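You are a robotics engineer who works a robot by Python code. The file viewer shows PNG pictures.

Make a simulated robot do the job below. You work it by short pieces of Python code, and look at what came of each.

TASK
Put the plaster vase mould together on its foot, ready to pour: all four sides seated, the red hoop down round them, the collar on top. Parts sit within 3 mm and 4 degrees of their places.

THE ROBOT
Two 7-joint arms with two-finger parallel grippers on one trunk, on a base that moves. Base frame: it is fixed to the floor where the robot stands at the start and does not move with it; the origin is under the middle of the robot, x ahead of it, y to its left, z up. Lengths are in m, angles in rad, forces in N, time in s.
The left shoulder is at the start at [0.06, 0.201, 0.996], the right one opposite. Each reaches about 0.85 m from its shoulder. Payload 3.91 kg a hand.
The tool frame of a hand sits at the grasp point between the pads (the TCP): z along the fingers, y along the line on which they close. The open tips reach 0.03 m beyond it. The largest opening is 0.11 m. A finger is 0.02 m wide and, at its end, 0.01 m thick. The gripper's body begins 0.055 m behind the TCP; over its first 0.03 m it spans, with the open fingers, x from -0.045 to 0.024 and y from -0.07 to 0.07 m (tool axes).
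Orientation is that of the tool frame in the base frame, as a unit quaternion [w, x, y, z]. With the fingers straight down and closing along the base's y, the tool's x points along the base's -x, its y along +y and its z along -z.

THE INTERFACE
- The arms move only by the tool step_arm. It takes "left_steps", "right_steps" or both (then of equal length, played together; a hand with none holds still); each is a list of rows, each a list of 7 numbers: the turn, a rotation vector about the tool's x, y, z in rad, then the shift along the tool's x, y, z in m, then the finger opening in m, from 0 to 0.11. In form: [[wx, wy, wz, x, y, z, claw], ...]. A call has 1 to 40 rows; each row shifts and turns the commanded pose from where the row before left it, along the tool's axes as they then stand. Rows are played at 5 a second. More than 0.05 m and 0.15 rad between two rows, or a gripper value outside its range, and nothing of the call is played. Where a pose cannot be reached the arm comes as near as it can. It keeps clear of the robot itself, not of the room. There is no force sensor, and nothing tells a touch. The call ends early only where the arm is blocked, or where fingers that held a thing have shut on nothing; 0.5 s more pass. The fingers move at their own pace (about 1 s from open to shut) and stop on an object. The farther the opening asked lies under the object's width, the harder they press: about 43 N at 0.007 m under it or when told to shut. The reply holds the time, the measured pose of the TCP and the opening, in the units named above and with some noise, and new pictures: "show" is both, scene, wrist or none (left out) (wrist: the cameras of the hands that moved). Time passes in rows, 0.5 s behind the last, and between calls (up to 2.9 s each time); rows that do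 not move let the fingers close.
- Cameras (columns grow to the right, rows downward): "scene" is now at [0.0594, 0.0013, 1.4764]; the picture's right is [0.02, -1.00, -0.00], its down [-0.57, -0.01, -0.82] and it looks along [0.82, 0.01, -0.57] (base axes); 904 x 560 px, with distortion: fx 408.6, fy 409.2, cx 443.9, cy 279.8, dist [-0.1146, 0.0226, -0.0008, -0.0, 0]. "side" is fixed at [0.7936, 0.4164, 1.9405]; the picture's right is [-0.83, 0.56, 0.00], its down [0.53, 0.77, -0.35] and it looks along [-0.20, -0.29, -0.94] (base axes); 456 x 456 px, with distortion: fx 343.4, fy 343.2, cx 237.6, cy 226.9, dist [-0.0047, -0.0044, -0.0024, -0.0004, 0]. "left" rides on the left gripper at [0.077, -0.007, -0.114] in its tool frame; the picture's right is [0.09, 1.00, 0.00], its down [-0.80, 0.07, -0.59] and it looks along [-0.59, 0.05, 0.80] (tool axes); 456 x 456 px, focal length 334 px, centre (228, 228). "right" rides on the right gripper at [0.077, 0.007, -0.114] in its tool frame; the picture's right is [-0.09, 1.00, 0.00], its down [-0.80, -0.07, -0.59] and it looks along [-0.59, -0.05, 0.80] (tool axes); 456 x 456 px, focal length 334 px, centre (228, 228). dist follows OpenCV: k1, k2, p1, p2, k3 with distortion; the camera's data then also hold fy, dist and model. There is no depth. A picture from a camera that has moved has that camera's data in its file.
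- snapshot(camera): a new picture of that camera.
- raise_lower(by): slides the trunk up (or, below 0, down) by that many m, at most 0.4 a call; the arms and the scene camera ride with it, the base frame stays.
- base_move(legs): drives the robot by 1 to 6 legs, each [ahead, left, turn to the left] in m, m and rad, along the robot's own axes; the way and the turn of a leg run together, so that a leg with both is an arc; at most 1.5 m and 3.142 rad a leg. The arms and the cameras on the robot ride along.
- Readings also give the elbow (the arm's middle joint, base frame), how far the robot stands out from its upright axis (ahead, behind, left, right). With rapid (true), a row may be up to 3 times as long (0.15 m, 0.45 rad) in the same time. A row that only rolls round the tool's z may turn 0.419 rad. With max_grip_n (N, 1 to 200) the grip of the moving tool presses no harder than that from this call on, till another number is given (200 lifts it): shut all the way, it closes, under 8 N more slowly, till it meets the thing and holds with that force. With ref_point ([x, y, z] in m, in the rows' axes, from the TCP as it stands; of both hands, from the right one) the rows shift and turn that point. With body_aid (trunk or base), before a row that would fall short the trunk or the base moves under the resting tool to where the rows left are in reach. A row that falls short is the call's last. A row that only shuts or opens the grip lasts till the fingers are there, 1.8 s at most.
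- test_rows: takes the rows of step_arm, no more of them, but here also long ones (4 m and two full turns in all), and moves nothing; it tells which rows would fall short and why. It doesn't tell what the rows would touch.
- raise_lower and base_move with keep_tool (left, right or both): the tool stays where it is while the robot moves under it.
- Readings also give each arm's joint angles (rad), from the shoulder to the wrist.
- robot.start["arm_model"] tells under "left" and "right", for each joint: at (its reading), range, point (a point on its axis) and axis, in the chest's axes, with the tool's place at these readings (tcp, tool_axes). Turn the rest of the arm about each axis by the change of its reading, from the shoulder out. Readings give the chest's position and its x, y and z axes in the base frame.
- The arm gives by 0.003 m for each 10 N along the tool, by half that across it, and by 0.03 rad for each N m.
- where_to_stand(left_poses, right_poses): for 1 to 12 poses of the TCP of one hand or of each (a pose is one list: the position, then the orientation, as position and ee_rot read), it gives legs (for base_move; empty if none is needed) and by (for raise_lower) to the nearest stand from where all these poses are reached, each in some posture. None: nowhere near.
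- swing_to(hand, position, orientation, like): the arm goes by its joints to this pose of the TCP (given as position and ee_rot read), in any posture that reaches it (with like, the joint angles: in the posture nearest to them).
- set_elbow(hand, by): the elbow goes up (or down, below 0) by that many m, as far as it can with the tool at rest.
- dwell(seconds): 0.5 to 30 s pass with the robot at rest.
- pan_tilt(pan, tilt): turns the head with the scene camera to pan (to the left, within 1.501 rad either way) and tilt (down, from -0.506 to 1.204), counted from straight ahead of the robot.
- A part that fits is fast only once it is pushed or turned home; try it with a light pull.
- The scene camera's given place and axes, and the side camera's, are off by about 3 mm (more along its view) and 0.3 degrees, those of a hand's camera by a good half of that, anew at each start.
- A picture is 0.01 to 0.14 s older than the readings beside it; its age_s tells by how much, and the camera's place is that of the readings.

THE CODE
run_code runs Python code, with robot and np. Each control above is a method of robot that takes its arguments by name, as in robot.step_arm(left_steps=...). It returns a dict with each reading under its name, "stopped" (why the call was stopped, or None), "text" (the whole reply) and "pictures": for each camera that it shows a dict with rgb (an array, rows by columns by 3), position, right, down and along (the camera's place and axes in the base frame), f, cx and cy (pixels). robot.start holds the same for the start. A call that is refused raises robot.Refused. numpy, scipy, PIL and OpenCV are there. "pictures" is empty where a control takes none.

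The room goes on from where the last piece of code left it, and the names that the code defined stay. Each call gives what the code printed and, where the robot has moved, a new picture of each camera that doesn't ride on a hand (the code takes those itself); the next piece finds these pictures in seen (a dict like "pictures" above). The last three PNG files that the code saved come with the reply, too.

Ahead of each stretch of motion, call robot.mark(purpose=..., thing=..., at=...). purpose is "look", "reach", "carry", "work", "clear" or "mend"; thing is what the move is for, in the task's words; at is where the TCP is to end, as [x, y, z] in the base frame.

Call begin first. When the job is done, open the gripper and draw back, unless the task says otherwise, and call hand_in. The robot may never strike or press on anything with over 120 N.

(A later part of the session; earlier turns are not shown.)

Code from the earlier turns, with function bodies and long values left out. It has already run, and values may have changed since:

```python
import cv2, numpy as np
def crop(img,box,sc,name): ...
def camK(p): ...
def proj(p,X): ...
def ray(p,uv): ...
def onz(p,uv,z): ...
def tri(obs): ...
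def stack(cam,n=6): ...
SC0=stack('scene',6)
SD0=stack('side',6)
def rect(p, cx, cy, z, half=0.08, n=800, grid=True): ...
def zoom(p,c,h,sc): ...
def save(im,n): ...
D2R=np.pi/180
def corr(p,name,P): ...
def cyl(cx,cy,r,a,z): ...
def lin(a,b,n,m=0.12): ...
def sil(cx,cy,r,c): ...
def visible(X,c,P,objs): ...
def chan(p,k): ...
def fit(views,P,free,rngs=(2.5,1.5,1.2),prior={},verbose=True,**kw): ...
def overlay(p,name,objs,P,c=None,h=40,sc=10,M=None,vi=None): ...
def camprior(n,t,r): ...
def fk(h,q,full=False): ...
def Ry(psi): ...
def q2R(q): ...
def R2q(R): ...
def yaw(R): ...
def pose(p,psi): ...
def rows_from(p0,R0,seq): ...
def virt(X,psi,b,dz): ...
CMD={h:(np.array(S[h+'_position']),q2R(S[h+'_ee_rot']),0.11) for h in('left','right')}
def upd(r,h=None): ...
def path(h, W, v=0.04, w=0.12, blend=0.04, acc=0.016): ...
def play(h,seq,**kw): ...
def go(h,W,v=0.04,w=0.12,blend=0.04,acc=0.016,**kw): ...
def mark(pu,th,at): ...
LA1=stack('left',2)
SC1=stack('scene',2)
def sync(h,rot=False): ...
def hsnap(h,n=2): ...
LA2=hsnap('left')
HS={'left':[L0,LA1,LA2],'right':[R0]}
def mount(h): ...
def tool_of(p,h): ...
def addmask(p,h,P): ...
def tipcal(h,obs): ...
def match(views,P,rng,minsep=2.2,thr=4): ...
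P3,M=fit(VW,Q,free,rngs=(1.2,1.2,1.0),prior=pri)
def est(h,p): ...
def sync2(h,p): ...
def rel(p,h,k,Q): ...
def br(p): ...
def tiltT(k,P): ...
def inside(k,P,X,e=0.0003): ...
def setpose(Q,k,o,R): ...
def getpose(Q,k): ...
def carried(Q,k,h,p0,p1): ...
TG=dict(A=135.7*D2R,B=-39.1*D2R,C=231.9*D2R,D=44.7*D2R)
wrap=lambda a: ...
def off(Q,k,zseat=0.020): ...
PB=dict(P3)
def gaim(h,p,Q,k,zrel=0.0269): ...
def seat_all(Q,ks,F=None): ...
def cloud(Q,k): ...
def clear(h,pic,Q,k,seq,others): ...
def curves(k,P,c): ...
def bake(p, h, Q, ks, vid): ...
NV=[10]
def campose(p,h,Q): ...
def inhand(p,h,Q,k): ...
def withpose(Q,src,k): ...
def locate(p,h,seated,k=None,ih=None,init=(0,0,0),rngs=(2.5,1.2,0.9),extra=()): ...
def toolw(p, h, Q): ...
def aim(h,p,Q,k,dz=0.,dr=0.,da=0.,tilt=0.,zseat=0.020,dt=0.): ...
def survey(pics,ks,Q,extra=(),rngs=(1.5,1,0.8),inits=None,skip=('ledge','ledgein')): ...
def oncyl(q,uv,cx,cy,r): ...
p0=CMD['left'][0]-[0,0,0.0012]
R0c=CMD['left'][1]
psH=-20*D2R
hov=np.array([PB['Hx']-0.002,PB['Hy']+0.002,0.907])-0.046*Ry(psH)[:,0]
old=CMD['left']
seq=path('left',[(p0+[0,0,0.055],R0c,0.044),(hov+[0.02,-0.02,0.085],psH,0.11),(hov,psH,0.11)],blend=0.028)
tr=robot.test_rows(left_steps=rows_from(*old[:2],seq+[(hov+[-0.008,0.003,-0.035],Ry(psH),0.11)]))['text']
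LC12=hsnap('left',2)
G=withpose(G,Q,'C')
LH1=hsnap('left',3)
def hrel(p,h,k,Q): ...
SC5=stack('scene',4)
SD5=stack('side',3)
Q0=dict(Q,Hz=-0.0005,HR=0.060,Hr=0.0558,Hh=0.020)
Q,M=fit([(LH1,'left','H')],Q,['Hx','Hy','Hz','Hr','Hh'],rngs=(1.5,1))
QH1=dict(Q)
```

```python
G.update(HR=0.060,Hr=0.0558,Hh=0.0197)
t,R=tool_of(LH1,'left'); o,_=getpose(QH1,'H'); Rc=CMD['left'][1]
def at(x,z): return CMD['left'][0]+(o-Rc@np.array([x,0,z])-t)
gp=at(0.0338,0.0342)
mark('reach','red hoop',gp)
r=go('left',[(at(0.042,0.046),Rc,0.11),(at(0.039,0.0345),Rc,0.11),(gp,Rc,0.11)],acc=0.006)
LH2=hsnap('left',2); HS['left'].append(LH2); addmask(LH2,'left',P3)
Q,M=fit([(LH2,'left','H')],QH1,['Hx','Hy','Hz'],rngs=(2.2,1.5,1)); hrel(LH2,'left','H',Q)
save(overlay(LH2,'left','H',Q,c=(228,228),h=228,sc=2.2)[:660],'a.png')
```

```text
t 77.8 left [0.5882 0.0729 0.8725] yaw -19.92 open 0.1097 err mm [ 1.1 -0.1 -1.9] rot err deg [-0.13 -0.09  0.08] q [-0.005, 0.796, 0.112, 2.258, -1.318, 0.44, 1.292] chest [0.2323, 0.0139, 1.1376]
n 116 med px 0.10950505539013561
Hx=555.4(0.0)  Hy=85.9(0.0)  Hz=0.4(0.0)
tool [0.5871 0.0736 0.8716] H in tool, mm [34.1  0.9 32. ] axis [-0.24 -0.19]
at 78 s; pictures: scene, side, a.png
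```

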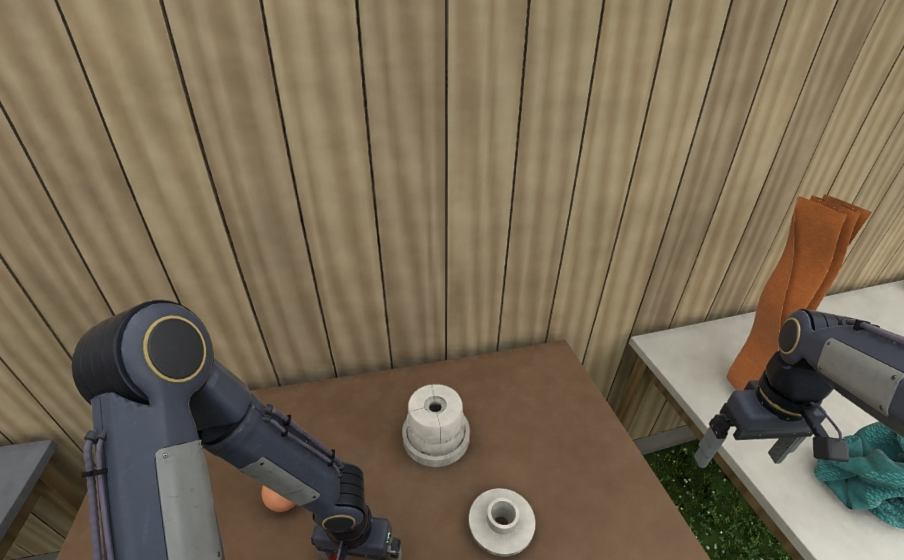

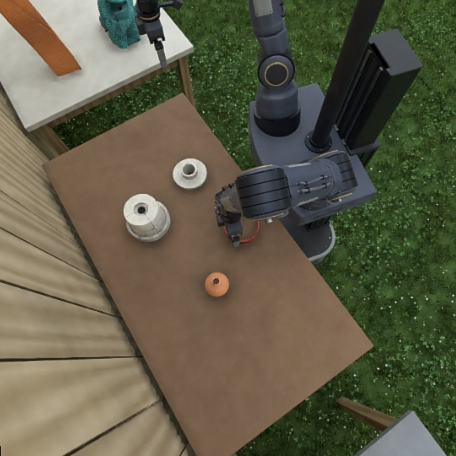

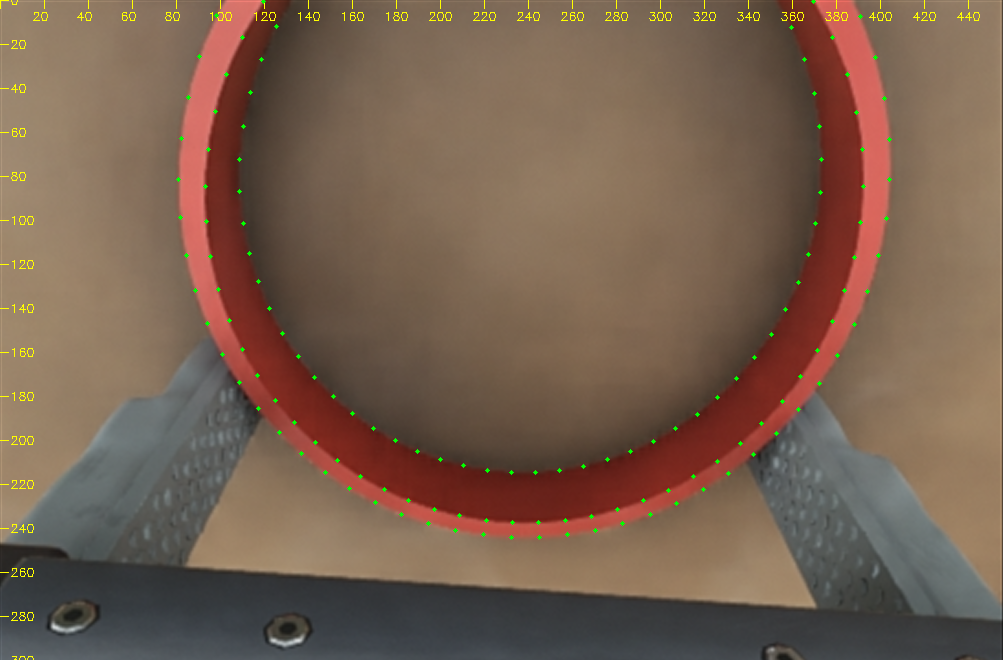

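```python
GH=0.100
r=play('left',[(gp,Rc,GH)],max_grip_n=24)
LH3=hsnap('left',2); HS['left'].append(LH3); addmask(LH3,'left',P3)
Q,M=fit([(LH3,'left','H')],Q,['Hx','Hy','Hz'],rngs=(2.2,1.5,1)); hrel(LH3,'left','H',Q); LL=LH3
if r['left_opening']>0.105:
    mark('carry','red hoop',gp+[0,0,0.02])
    r=go('left',[(gp+[0,0,0.02],Rc,GH)],acc=0.006)
    LH4=hsnap('left',2); HS['left'].append(LH4); addmask(LH4,'left',P3); LL=LH4
    Q=carried(Q,'H','left',LH3,LH4)
    Q,M=fit([(LH4,'left','H')],Q,['Hx','Hy','Hz','H3','H4'],rngs=(2.2,1.5,1),prior={'H3':(0,.05),'H4':(0,.05)}); hrel(LH4,'left','H',Q)
save(overlay(LL,'left','H',Q,c=(228,228),h=228,sc=2.2)[:660],'a.png')
```

```text
t 78.8 left [0.5882 0.0724 0.873 ] yaw -20.15 open 0.1082 err mm [ 1.1 -0.6 -1.4] rot err deg [-0.13 -0.09 -0.15] q [-0.007, 0.796, 0.113, 2.257, -1.311, 0.445, 1.288] chest [0.2324, 0.014, 1.1376]
n 116 med px 0.10166872812732987
Hx=556.6(0.0)  Hy=84.1(0.0)  Hz=0.6(0.0)
tool [0.5887 0.0718 0.8723] H in tool, mm [34.4  0.6 32.6] axis [-0.14 -0.09]
STOPPED stopped in row 4 (left hand): the held thing left the tool; the commanded pose is now the measured one t: 79.8
left_position: [0.5878, 0.0733, 0.8904]
left_ee_rot: [0.0, 0.173, 0.985, 0.001]
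left_opening: 0.0982
left_joint angles: [0.016, 0.733, 0.168, 2.265, -1.208, 0.496, 1.194]
left_elbow: [0.5792, 0.2199, 1.3697]
right_position: [0.4836, -0.493, 1.1139]
right_ee_rot: [-0.001, 0.13, 0.992, 0.0]
right_opening: 0.1099
right_joint angles: [0.337, 0.138, -0.112, 1.717, -0.328, 1.154, -0.333]
right_elbow: [0.2486, -0.332, 1.4438]
left joints allow a turn about the tool's z of: [4.363, -4.014]
trunk travel left (down, up): [-0.581, 0.009]
robot x, y, heading: [0.2293, 0.0137, -0.259]
stands out: [0.424, 0.287, 0.359, 0.494]
chest position: [0.2323, 0.014, 1.1376]
chest axes: [[0.9665, -0.2568, -0.0015], [0.2568, 0.9665, 0.0005], [0.0013, -0.0009, 1.0]]
head pan, tilt: [0.017, 0.604]
stopped in row 4 (left hand): the held thing left the tool; the commanded pose is now the measured one
t 79.8 left [0.5878 0.0733 0.8904] yaw -19.92 open 0.0982 err mm [ 0.7  0.3 -4. ] rot err deg [ 0.11 -0.02  0.08] q [0.016, 0.733, 0.168, 2.265, -1.208, 0.496, 1.194] chest [0.2323, 0.014, 1.1376]
n 35 med px 0.5118953960269154
Hx=554.7(0.1)  Hy=85.2(0.1)  Hz=18.3(0.2)  H3=1.95(0.20)d  H4=3.66(0.33)d
tool [0.5875 0.0726 0.8906] H in tool, mm [35.1  0.5 33.3] axis [-4.07 -0.47]
at 80 s; pictures: scene, side, a.png
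```

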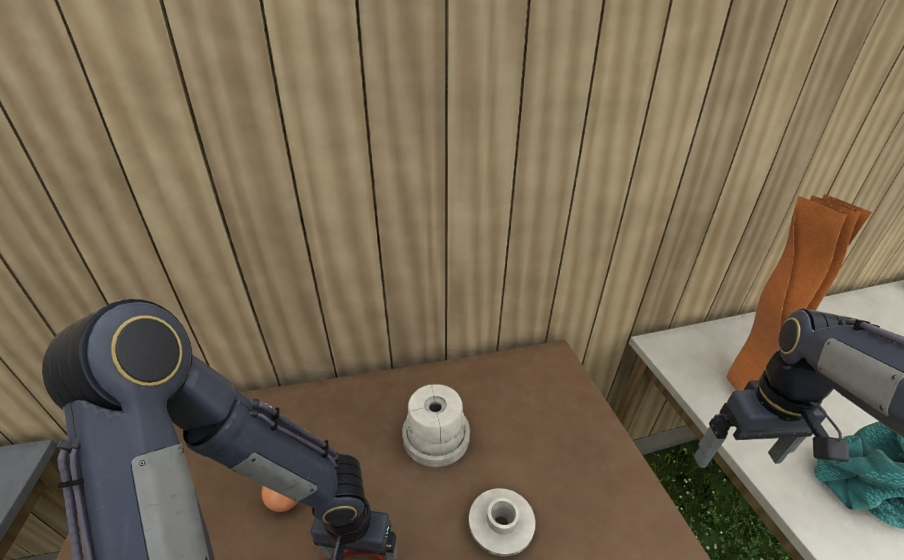

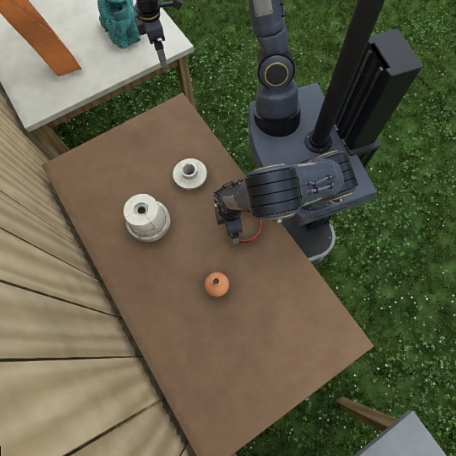

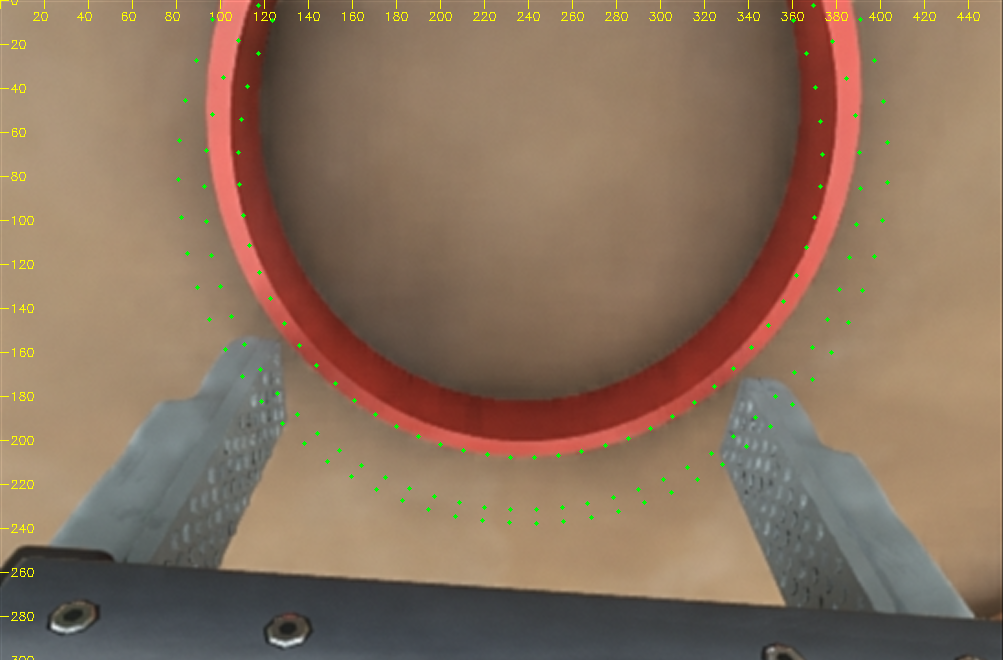

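```python
CMD['left']=(np.array(r['left_position']),Ry(-19.92*D2R),0.0982)
q=corr(LH4,'left',G); X=onz(q,[(94,45),(391,45),(240,207)],0.8592)[:,:2]
c=np.linalg.solve(2*(X[1:]-X[0]),(X[1:]**2).sum(1)-(X[0]**2).sum()); print(c,np.linalg.norm(X-c,axis=1))
Q,M=fit([(LH4,'left','H')],dict(G,Hx=c[0],Hy=c[1],Hz=0.0005,H3=0.,H4=0.),['Hx','Hy','Hz'],rngs=(2,1.5,1)); hrel(LH4,'left','H',Q); QH4=dict(Q)
t,R=tool_of(LH4,'left'); psH=-50*D2R
gp=cyl(Q['Hx'],Q['Hy'],0.0579,psH+np.pi/2,Q['zt']+Q['Hz']+Q['Hh']+0.0248)+CMD['left'][0]-t
p0=CMD['left'][0]
mark('mend','red hoop',gp)
r=go('left',[(p0+[0.002,0.004,0.018],-22*D2R,0.095),(gp+[0,0,0.024],psH,0.024),(gp,psH,0.02)],acc=0.008,v=0.02,blend=0.012)
LH5=hsnap('left',2); HS['left'].append(LH5); addmask(LH5,'left',P3)
Q,M=fit([(LH5,'left','H')],QH4,['Hx','Hy','Hz'],rngs=(2.2,1.5,1)); hrel(LH5,'left','H',Q)
save(overlay(LH5,'left','H',Q,c=(228,228),h=228,sc=2.2)[:660],'a.png')
```

```text
[0.54691547 0.08794837] [0.05968499 0.05968499 0.05968499]
n 117 med px 0.10298222628197945
Hx=547.0(0.0)  Hy=87.9(0.0)  Hz=0.0(0.0)
tool [0.5875 0.0726 0.8906] H in tool, mm [43.2  0.4 51.6] axis [0.04 0.11]
t 82.0 left [0.5926 0.1251 0.8845] yaw -50.16 open 0.0553 err mm [ 0.9 -0.7  1.2] rot err deg [ 0.1  -0.05 -0.16] q [0.225, 0.684, 0.187, 2.309, -1.326, 0.482, 0.592] chest [0.2324, 0.0127, 1.1369]
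n 109 med px 0.11553483416240481
Hx=548.5(0.0)  Hy=86.8(0.0)  Hz=0.5(0.1)
tool [0.5934 0.1252 0.8844] H in tool, mm [ -0.8 -59.   44.9] axis [ 0.07 -0.  ]
at 82 s; pictures: scene, side, a.png
```

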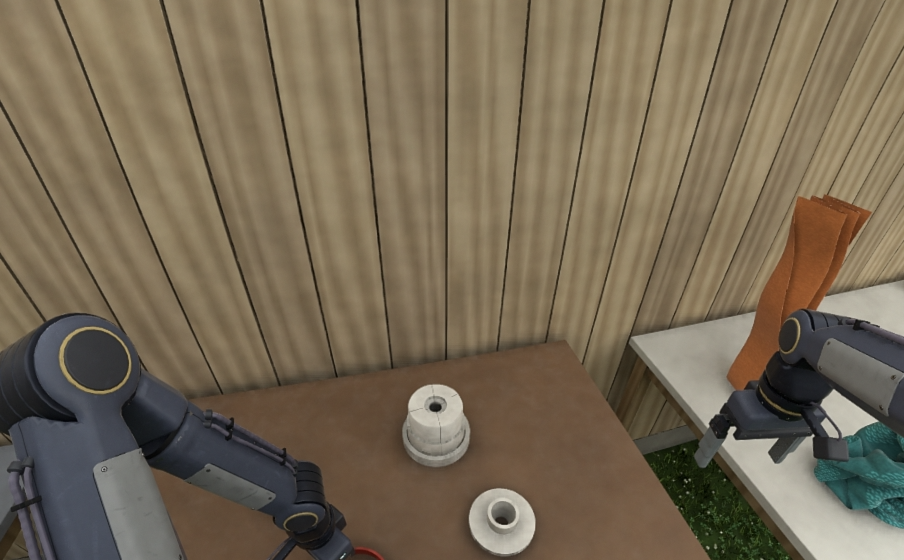

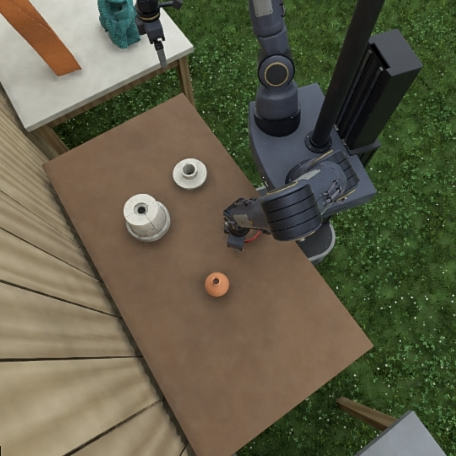

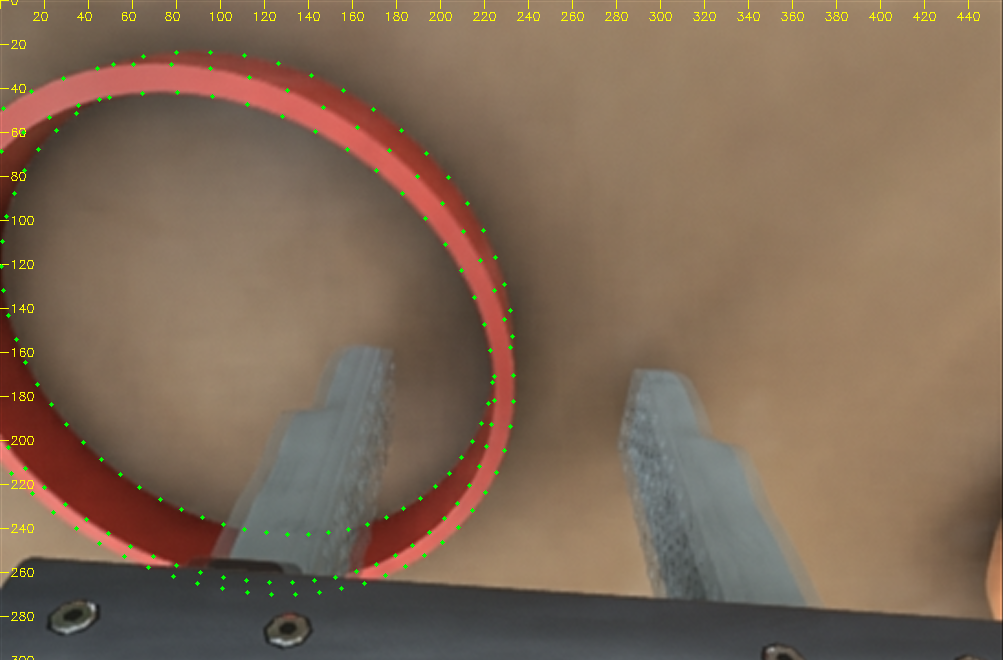

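```python
Rc=CMD['left'][1]; gp=CMD['left'][0]+Rc@np.array([-0.0007,-0.0014,0.0005])
mark('reach','red hoop',gp)
r=play('left',[(gp,Rc,0.014),(gp,Rc,0.0)],max_grip_n=200)
LH6=hsnap('left',2); HS['left'].append(LH6); addmask(LH6,'left',P3); LL=LH6
tp={'H3':(0,.05),'H4':(0,.05)}
Q,M=fit([(LH6,'left','H')],Q,['Hx','Hy','Hz','H3','H4'],rngs=(2.2,1.5,1),prior=tp); hrel(LH6,'left','H',Q)
if 0.002<r['left_opening']<0.007:
    mark('carry','red hoop',gp+[0,0,0.02])
    r=go('left',[(gp+[0,0,0.02],Rc,0.)],acc=0.006)
    LH7=hsnap('left',2); HS['left'].append(LH7); addmask(LH7,'left',P3); LL=LH7
    Q=carried(Q,'H','left',LH6,LH7)
    Q,M=fit([(LH7,'left','H')],Q,['Hx','Hy','Hz','H3','H4'],rngs=(2.2,1.5,1),prior=tp); hrel(LH7,'left','H',Q)
save(overlay(LL,'left','H',Q,c=(228,228),h=228,sc=2.2)[:660],'a.png')
```

```text
t 83.2 left [0.5915 0.1244 0.8827] yaw -50.31 open 0.0036 err mm [ 0.4  0.  -0.1] rot err deg [ 0.25  0.26 -0.31] q [0.22, 0.689, 0.185, 2.307, -1.326, 0.483, 0.595] chest [0.2325, 0.0127, 1.1369]
n 91 med px 0.09036177399382561
Hx=547.3(0.0)  Hy=85.7(0.1)  Hz=0.4(0.1)  H3=0.03(0.09)d  H4=-0.06(0.07)d
tool [0.5907 0.123  0.8836] H in tool, mm [ -1.2 -57.2  44.1] axis [ 0.29 -0.07]
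t 85.1 left [0.59   0.1254 0.9034] yaw -50.16 open 0.0038 err mm [-1.1  1.   0.6] rot err deg [ 0.15  0.06 -0.16] q [0.234, 0.621, 0.234, 2.323, -1.222, 0.524, 0.51] chest [0.2325, 0.0127, 1.1369]
n 92 med px 0.11229515492479615
Hx=547.6(0.0)  Hy=87.9(0.1)  Hz=18.3(0.1)  H3=0.58(0.08)d  H4=-0.85(0.07)d
tool [0.5906 0.1253 0.9027] H in tool, mm [ -1.3 -57.1  45.2] axis [ 0.36 -0.86]
at 85 s; pictures: scene, side, a.png
```

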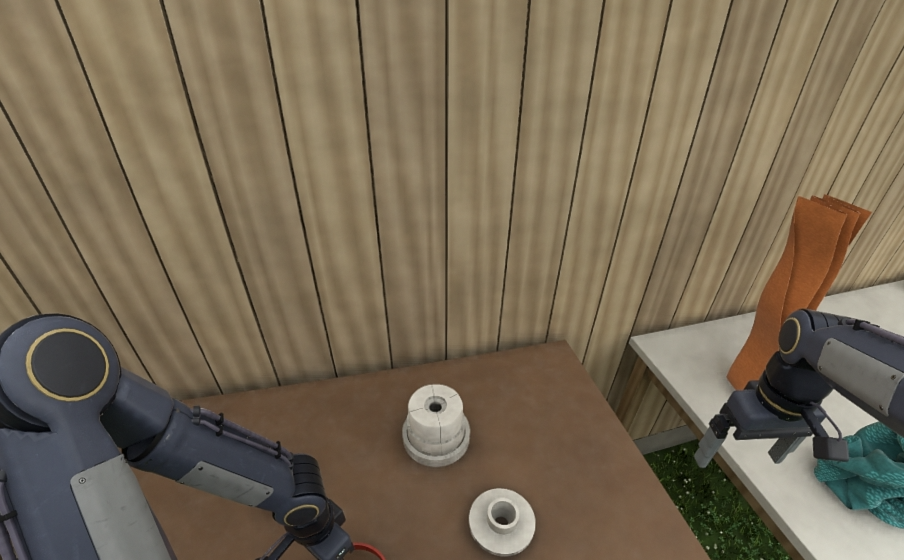

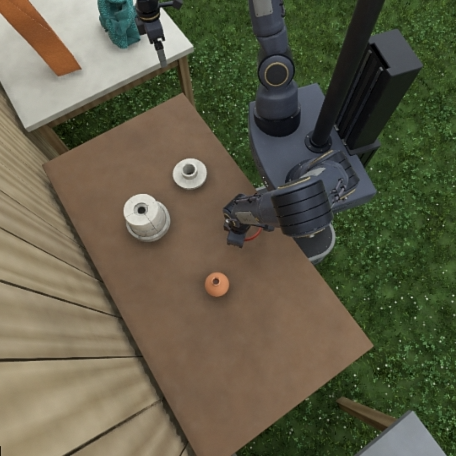

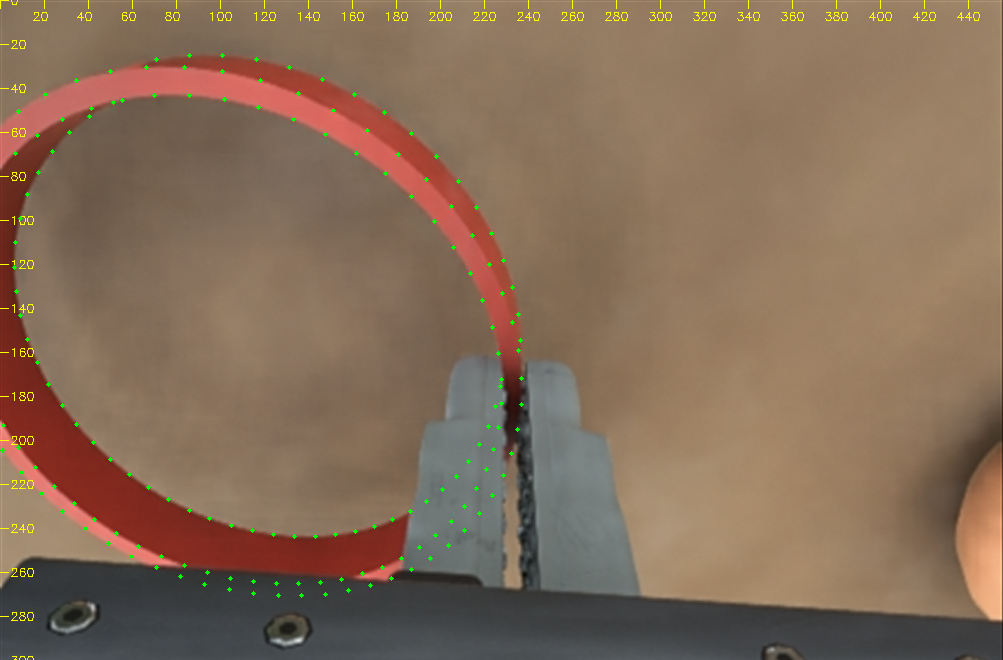

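```python
IHH=inhand(LH7,'left',Q,'H'); ZT=0.02+G['H']
p,R=aim('left',LH7,Q,'H',dz=0.012,zseat=ZT,tilt=1.)
p0=CMD['left'][0]
mark('carry','red hoop',p)
r=go('left',[(np.array([0.62,0.10,1.0]),Rc,0.),(p+[-0.12,0.09,0.028],R,0.),(p+[0,0,0.02],R,0.),(p,R,0.)],acc=0.01,blend=0.05)
LH8=hsnap('left',3); HS['left'].append(LH8); addmask(LH8,'left',P3)
def held(p,h,k,ih,Q,rngs=(1.5,1)):
    Q=dict(Q); c,Rc=campose(p,h,Q); setpose(Q,k,c+Rc@ih[0],Rc@ih[1])
    Q,M=fit([(p,h,k)],Q,[k+s for s in 'xyz34'],rngs=rngs,prior={k+'3':(Q[k+'3'],.03),k+'4':(Q[k+'4'],.03)}); hrel(p,h,k,Q); return inhand(p,h,Q,k)
IHH=held(LH8,'left','H',IHH,G)
_bake=bake
def bake(p,h,Q,ks,vid):
    if ks!='H': q=_bake(p,h,Q,ks,vid)
    else:
        q=_bake(p,h,Q,'',vid); f=p['f32']; red=(f[...,0]>1.6*f[...,1]).astype(np.uint8); q['mask']=q['mask']|(cv2.dilate(red,np.ones((9,9),np.uint8))>0)
    q['skip']=('tr0','tr1','vu0','vu1','vl0','vl1','cr0','cr1','br0','br1','ledge'); return q
Q=locate(LH8,'left','ABCD','H',IHH,rngs=(3,2,1.2,.9))
def offr(Q,k,zseat):
    m=np.mean([[Q[j+'x'],Q[j+'y']] for j in 'ABCD'],0); print(k,'from the sides axis, mm',((np.array([Q[k+'x'],Q[k+'y']])-m)*1e3).round(1),'dz',round(1e3*(Q[k+'z']-Q['Fz']-zseat),1),'tilt',round(Q[k+'3']/D2R,2),round(Q[k+'4']/D2R,2))
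offr(Q,'H',ZT)
save(overlay(LH8,'left','ABCDFH',Q,c=(145,140),h=145,sc=3.7),'a.png')
```

```text
t 89.1 left [ 0.8489 -0.0736  1.0092] yaw -50.21 open 0.0038 err mm [-1.3 -2.5  1.6] rot err deg [-0.01  0.06 -0.21] q [-0.049, 1.101, 0.469, 0.953, -0.756, 1.346, -0.063] chest [0.2331, 0.0124, 1.1355]
n 92 med px 0.13501172342847978
Hx=804.8(0.0)  Hy=-111.5(0.1)  Hz=125.4(0.1)  H3=-0.12(0.09)d  H4=-0.34(0.08)d
tool [ 0.8484 -0.0735  1.0092] H in tool, mm [ -1.3 -57.   45.8] axis [ 0.34 -1.21]
n 158 med px 0.24800333127827506
v29_0=0.6(0.4)  v29_1=0.6(0.2)  v29_2=0.4(0.1)  v29_3=-0.05(0.05)d  v29_4=-0.13(0.13)d  v29_5=-0.13(0.16)d
H radial -0.3 tang -2.5 dz 103.6 mm, yaw 0.15 tilt 0.04 -0.44
H from the sides axis, mm [-0.3 -2.5] dz 13.5 tilt 0.04 -0.44
at 89 s; pictures: scene, side, a.png
```

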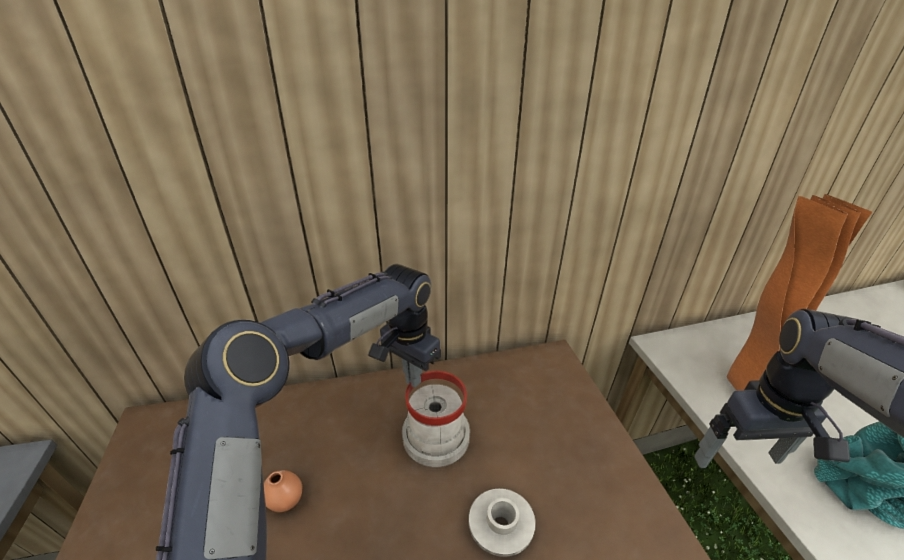

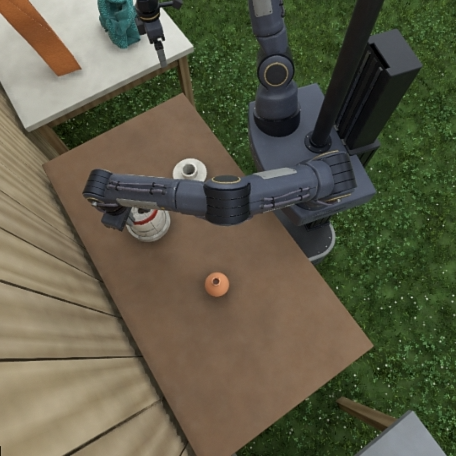

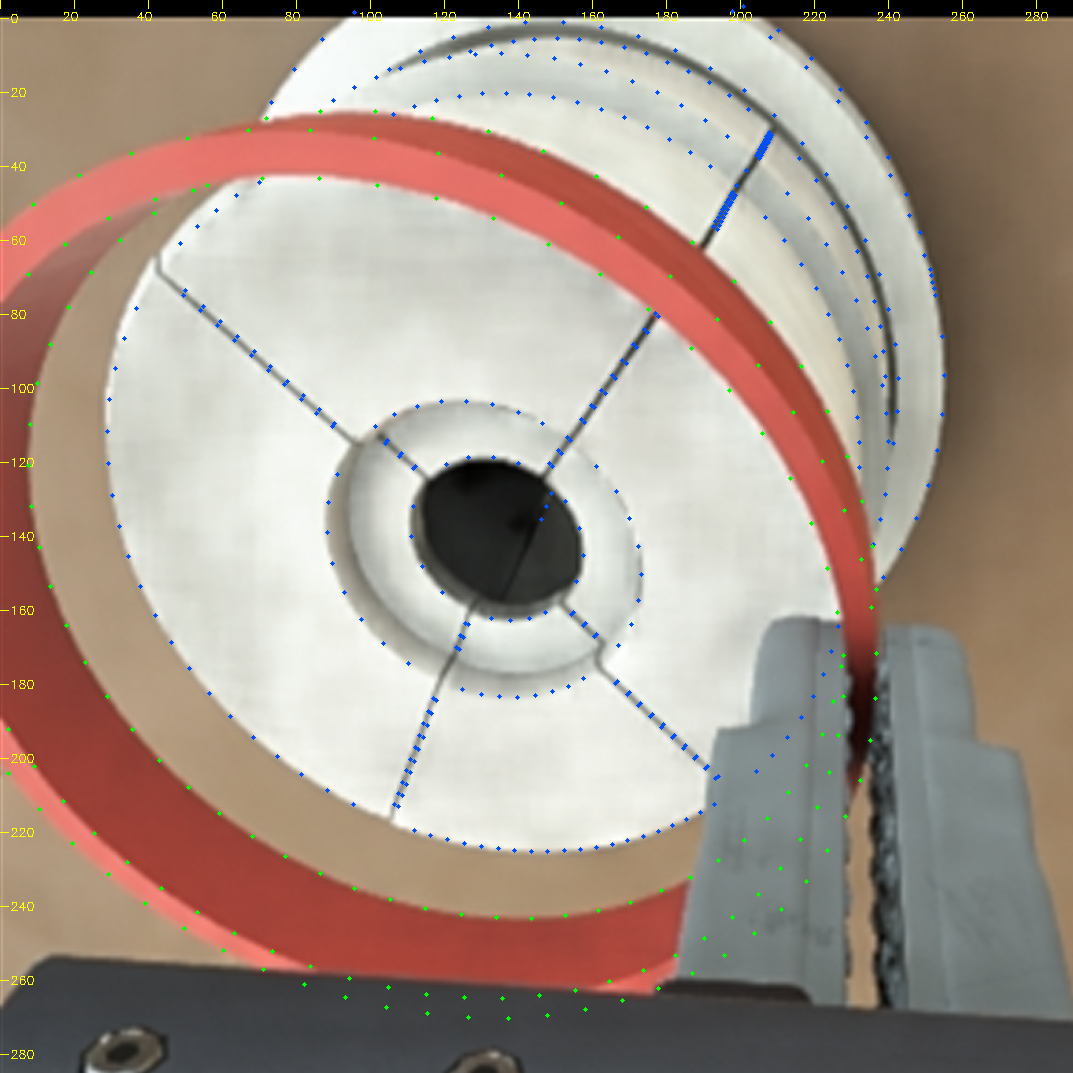

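```python
p,R=aim('left',LH8,Q,'H',dz=-0.002,zseat=ZT,tilt=1.)
mark('carry','red hoop',p)
r=go('left',[(p+[0,0,0.009],R,0.),(p,R,0.)],acc=0.004,v=0.006)
LH9=hsnap('left',3); HS['left'].append(LH9); addmask(LH9,'left',P3)
IHH=held(LH9,'left','H',IHH,G)
Q=locate(LH9,'left','ABCD','H',IHH,rngs=(3,2,1.2,.9)); offr(Q,'H',ZT)
save(overlay(LH9,'left','ABCDFH',Q,c=(145,140),h=145,sc=3.4),'a.png')
```

```text
t 90.3 left [ 0.8496 -0.0697  0.9938] yaw -50.20 open 0.0038 err mm [-1.2 -1.1  2. ] rot err deg [ 0.22 -0.22 -0.21] q [-0.037, 1.121, 0.459, 0.96, -0.757, 1.323, -0.065] chest [0.2331, 0.0123, 1.1355]
n 94 med px 0.2382203794913256
Hx=805.9(0.0)  Hy=-106.1(0.1)  Hz=108.4(0.1)  H3=-0.16(0.10)d  H4=-0.15(0.09)d
tool [ 0.8498 -0.0682  0.9922] H in tool, mm [ -1.4 -57.1  45.9] axis [ 0.62 -1.13]
n 129 med px 0.28366812899032834
v30_0=0.3(0.4)  v30_1=-1.0(0.3)  v30_2=1.8(0.1)  v30_3=-0.09(0.04)d  v30_4=-0.03(0.13)d  v30_5=-0.06(0.16)d
H radial 0.0 tang 1.2 dz 88.1 mm, yaw 0.03 tilt -0.06 -0.12
H from the sides axis, mm [0.  1.2] dz -2.0 tilt -0.06 -0.12
at 90 s; pictures: scene, side, a.png
```

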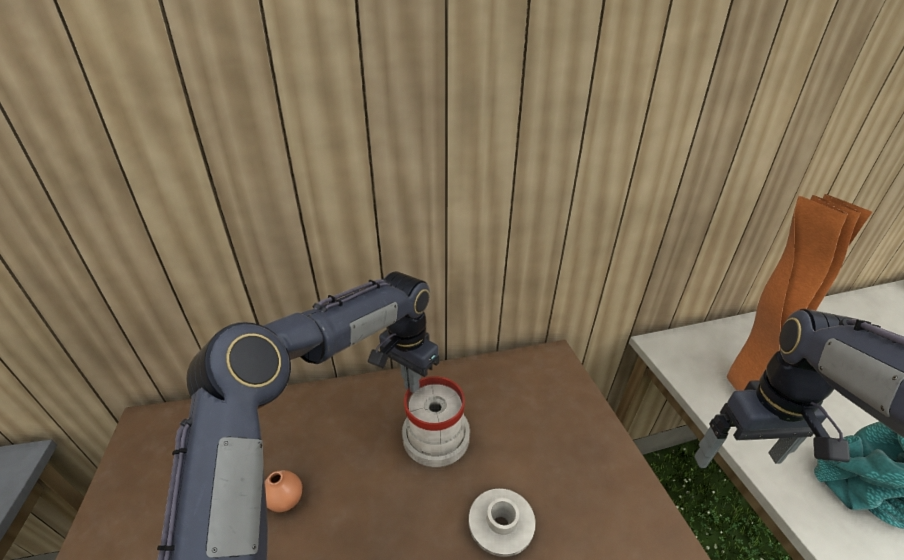

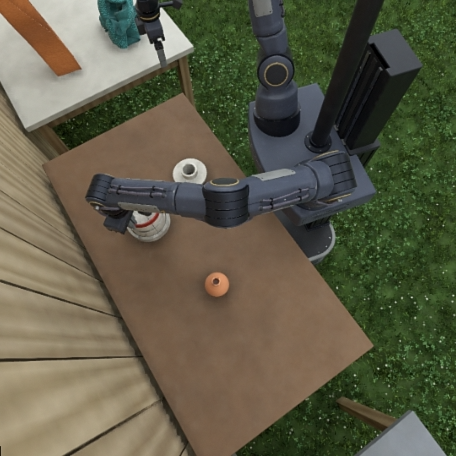

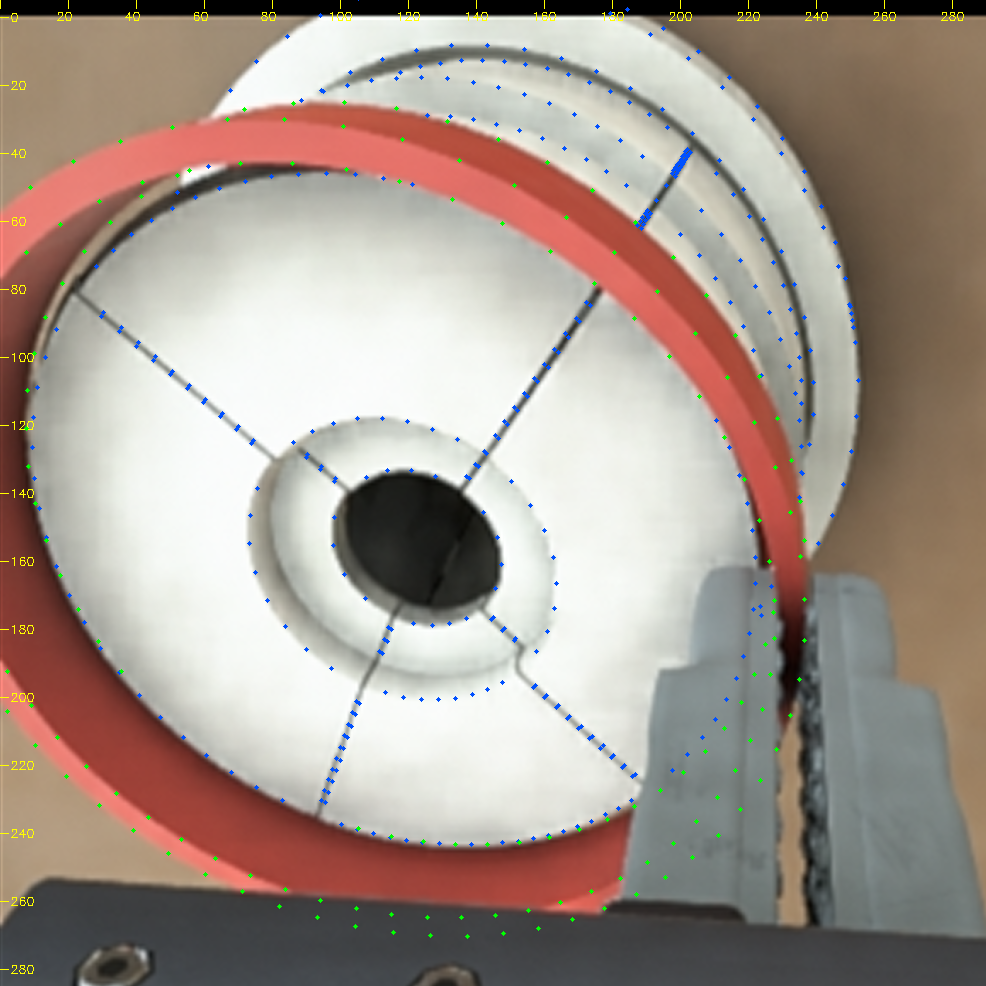

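```python
p,R=aim('left',LH9,Q,'H',dz=-0.0125,zseat=ZT,tilt=0.)
mark('carry','red hoop',p)
r=go('left',[(p+[0,0,0.007],R,0.),(p,R,0.)],acc=0.003,v=0.004)
LH10=hsnap('left',3); HS['left'].append(LH10); addmask(LH10,'left',P3); LH10['skip']=('boti',)
IH2=held(LH10,'left','H',IHH,G)
Q=locate(LH10,'left','ABCD','H',IH2,rngs=(3,2,1.2,.9)); offr(Q,'H',ZT)
save(overlay(LH10,'left','ABCDFH',Q,c=(145,140),h=145,sc=3.4),'a.png')
```

```text
t 91.2 left [ 0.8492 -0.0696  0.9828] yaw -50.20 open 0.0038 err mm [-1.6  0.2  1.5] rot err deg [ 0.22 -0.22 -0.21] q [-0.033, 1.134, 0.452, 0.967, -0.763, 1.304, -0.061] chest [0.2331, 0.0124, 1.1355]
n 61 med px 0.070187603875459
Hx=805.4(0.1)  Hy=-106.9(0.1)  Hz=99.1(0.2)  H3=0.03(0.10)d  H4=-0.17(0.21)d
tool [ 0.8491 -0.0691  0.9827] H in tool, mm [ -1.4 -57.   45.7] axis [ 0.52 -1.26]
n 127 med px 0.19710121296877608
v31_0=0.6(0.3)  v31_1=-0.5(0.2)  v31_2=1.1(0.1)  v31_3=-0.16(0.03)d  v31_4=-0.01(0.12)d  v31_5=-0.03(0.16)d
H radial -0.4 tang 1.0 dz 77.9 mm, yaw 0.13 tilt 0.16 -0.08
H from the sides axis, mm [-0.4  1. ] dz -12.2 tilt 0.16 -0.08
at 91 s; pictures: scene, side, a.png
```

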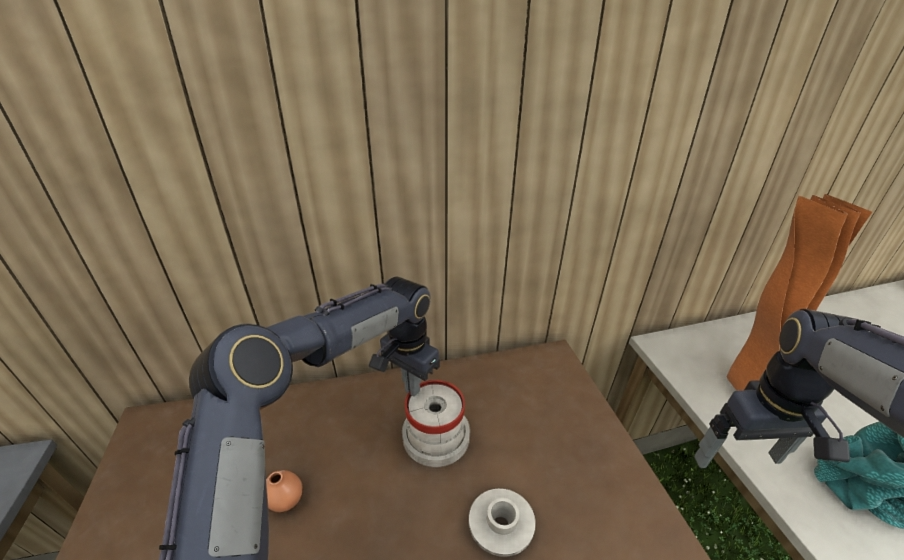

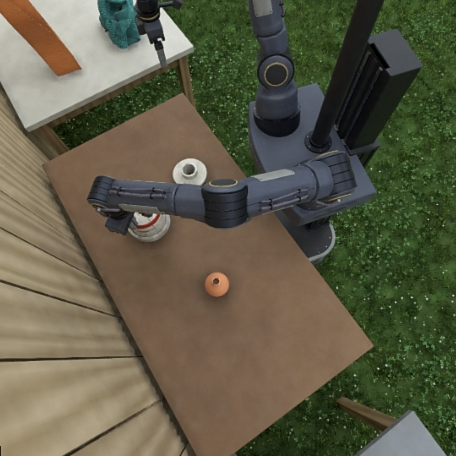

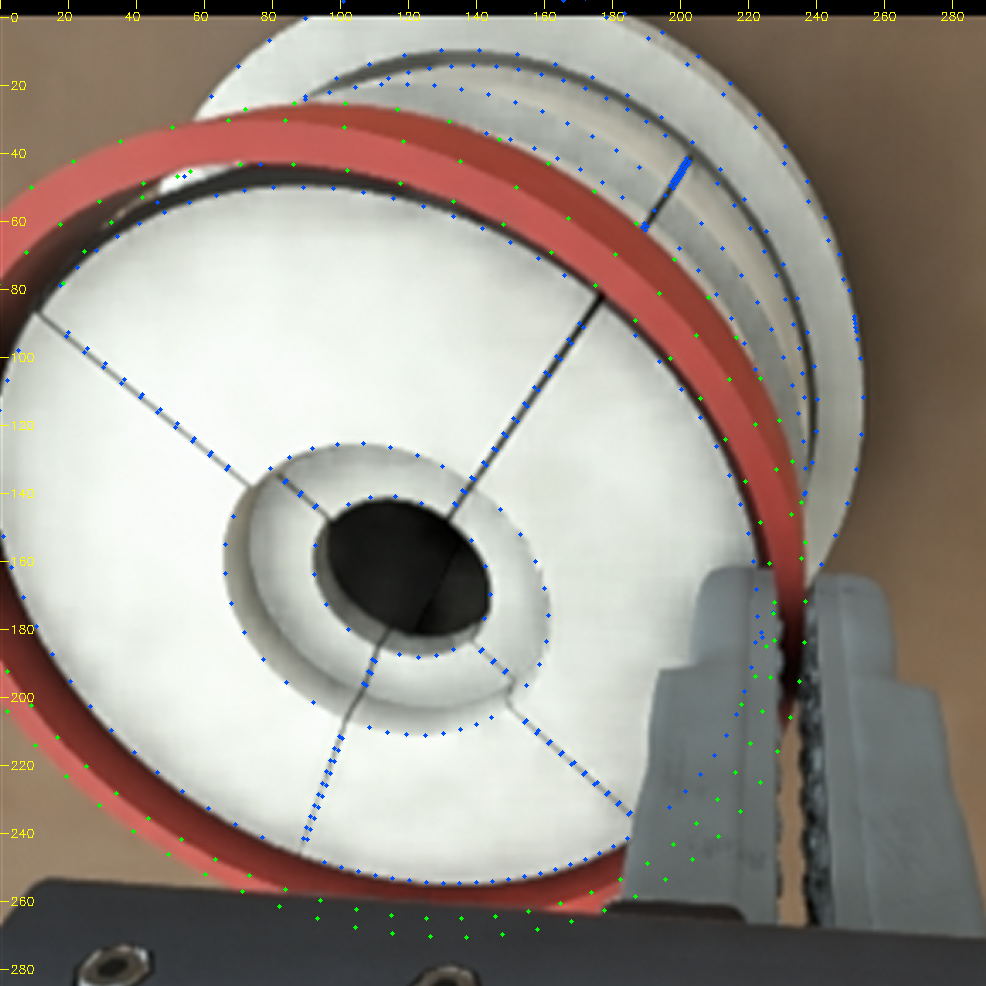

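```python
p=CMD['left'][0]+[0.0003,-0.0008,-0.0003]; R=CMD['left'][1]
mark('clear','red hoop',p)
r=play('left',[(p,R,0.),(p,R,0.024)])
LH11=hsnap('left',3); HS['left'].append(LH11); addmask(LH11,'left',P3)
G.update(Hx=G['Fx'],Hy=G['Fy'],Hz=G['Fz']+0.02+G['hl'],H3=0.,H4=0.)
Q=locate(LH11,'left','ABCD','H',IH2,rngs=(3,2,1.2,.9)); Q=withpose(Q,G,'H')
SC6=stack('scene',3)
save(np.hstack([overlay(LH11,'left','ABCDFH',Q,c=(145,140),h=145,sc=3),zoom(SC6,(437,420),43.5,10)]),'a.png')
```

```text
t 92.1 left [ 0.8504 -0.0711  0.9826] yaw -50.20 open 0.0237 err mm [-0.7 -0.5  1.6] rot err deg [ 0.33 -0.27 -0.21] q [-0.038, 1.14, 0.45, 0.956, -0.763, 1.307, -0.063] chest [0.2329, 0.0124, 1.1356]
n 157 med px 0.22610808576917654
v32_0=-0.4(0.3)  v32_1=-0.6(0.1)  v32_2=1.4(0.1)  v32_3=0.01(0.04)d  v32_4=-0.21(0.12)d  v32_5=-0.14(0.16)d
H radial 0.2 tang -0.6 dz 78.1 mm, yaw 0.07 tilt 0.28 -0.33
scene pos sd [0. 0. 0.] px sd 0.5378959663595305
at 92 s; pictures: scene, side, a.png
```

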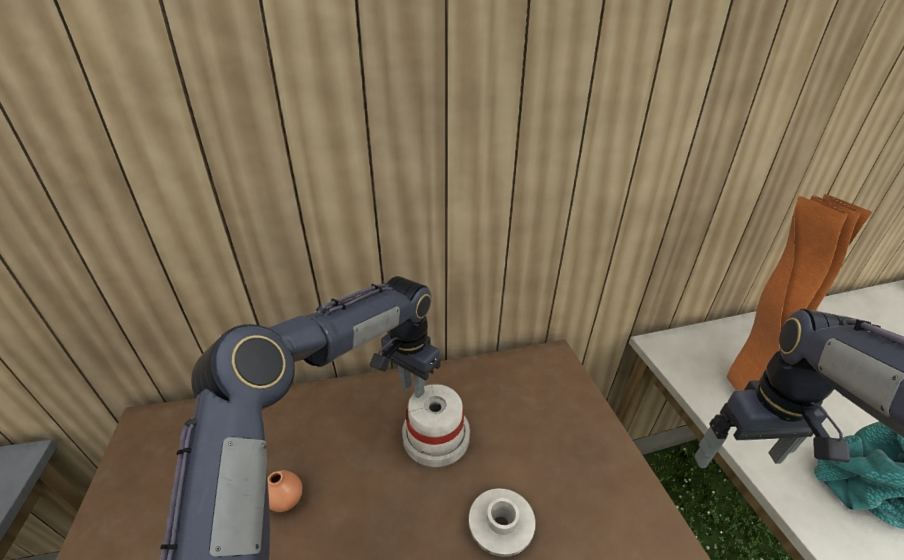

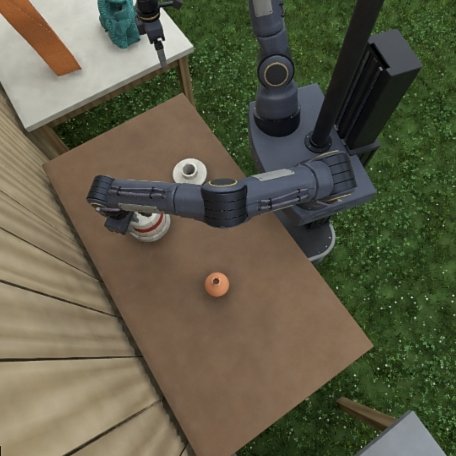

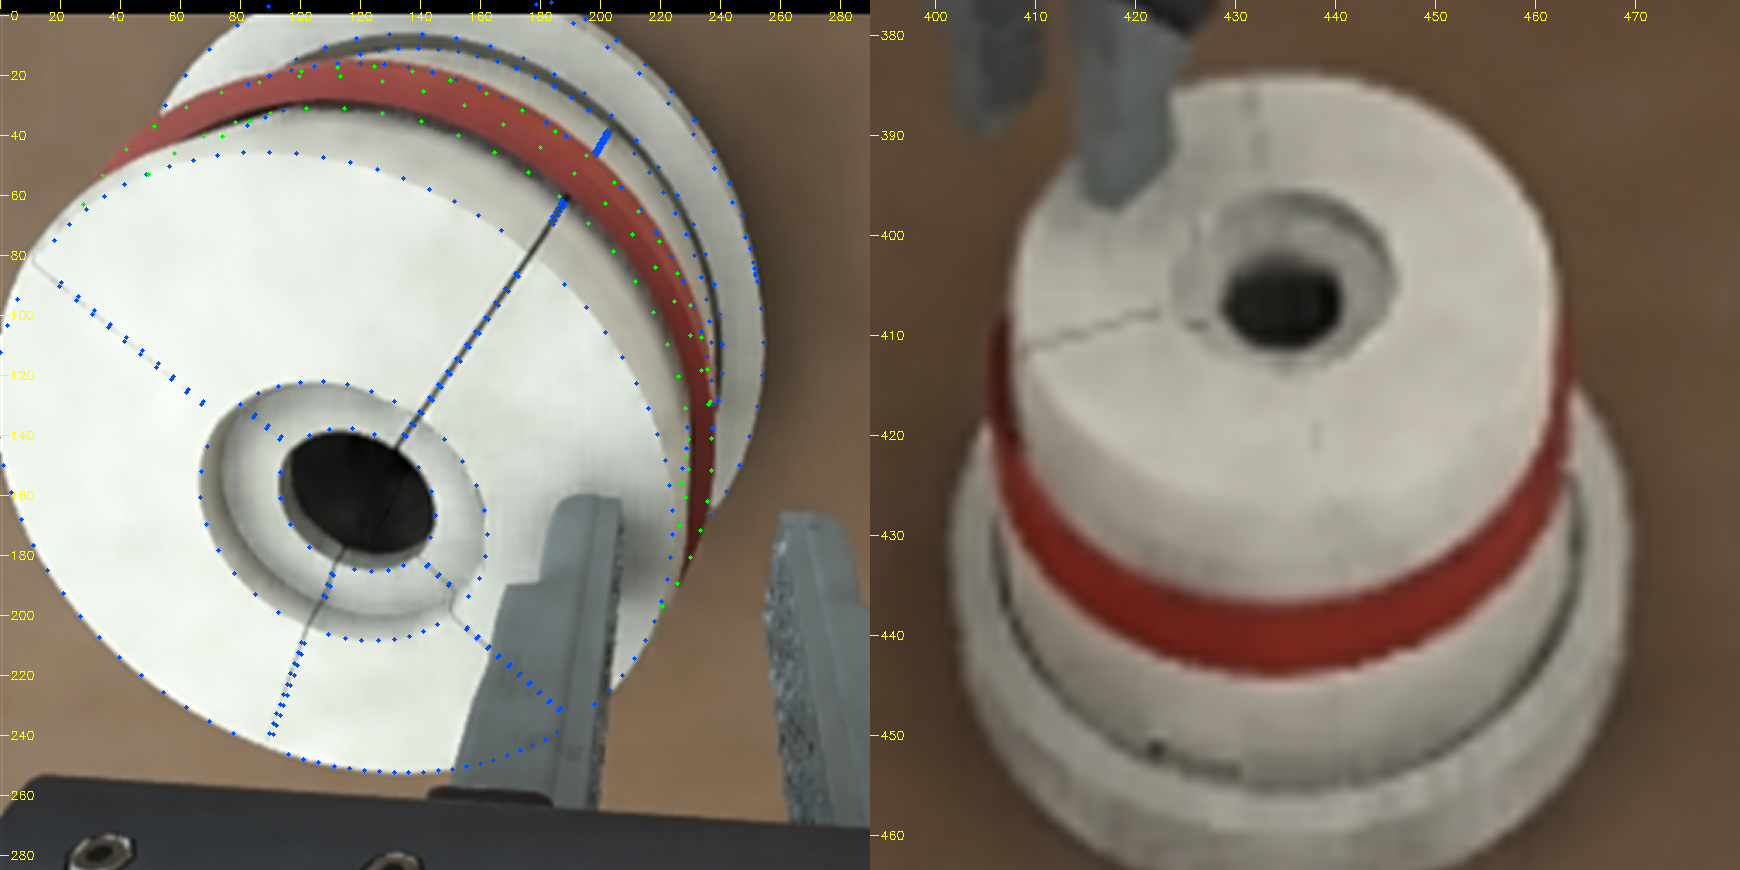

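```python
Q11=dict(Q)
def assess(pics,Q,ks='H',inits=None):
    Q=dict(Q); pr={}; V=[]; sk=('tr0','tr1','vu0','vu1','vl0','vl1','cr0','cr1','br0','br1','ledge','ledgein','boti')
    for i,(p,h) in enumerate(pics):
        if 'vid' not in p: NV[0]+=1; p['vid']=f'v{NV[0]}'
        for j in range(6):
            n=f"{p['vid']}_{j}"; Q.setdefault(n,inits[i][j] if (inits and j<3) else 0.)
            if j<3 or h=='left': pr[n]=(Q[n] if j<3 else 0,0.002 if j<3 else 0.15*D2R)
        V.append((dict(p,skip=sk,occ='ABCDF'+ks),h,'ABCDF'+ks))
    for k in ks: pr.update({k+'3':(0,.05),k+'4':(0,.05),k+'x':(Q['Fx'],.001),k+'y':(Q['Fy'],.001),k+'z':(Q[k+'z'],.01)})
    Q,M=fit(V,Q,list(pr),rngs=(1.5,1,.8),prior=pr,minsep=1.5); return Q
m=np.zeros((560,904),bool); m[:400,:427]=1; SC6['mask']=m
Q=assess([(SC6,'scene'),(LH11,'left')],Q11,inits=[(0,.0046,.001),(0,0,0)]); offr(Q,'H',0.02+G['hl'])
save(np.hstack([overlay(dict(LH11,occ='ABCDFH'),'left','H',Q,c=(145,140),h=145,sc=3),overlay(SC6,'scene','ABCDFH',Q,c=(437,425),h=43.5,sc=10)]),'a.png')
```

```text
n 395 med px 0.18471635550312698
v33_0=-1.7(0.4)  v33_1=4.8(0.1)  v33_2=4.0(0.7)  v32_0=-0.3(0.3)  v32_1=-0.5(0.1)  v32_2=1.4(0.1)  v32_3=0.00(0.03)d  v32_4=-0.20(0.09)d  v32_5=-0.13(0.12)d  H3=3.75(0.27)d  H4=2.45(0.32)d  Hx=805.2(0.1)  Hy=-106.0(0.1)  Hz=65.2(0.3)
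H from the sides axis, mm [-0.8  2. ] dz 1.4 tilt 3.75 2.45
at 92 s; pictures: a.png
```

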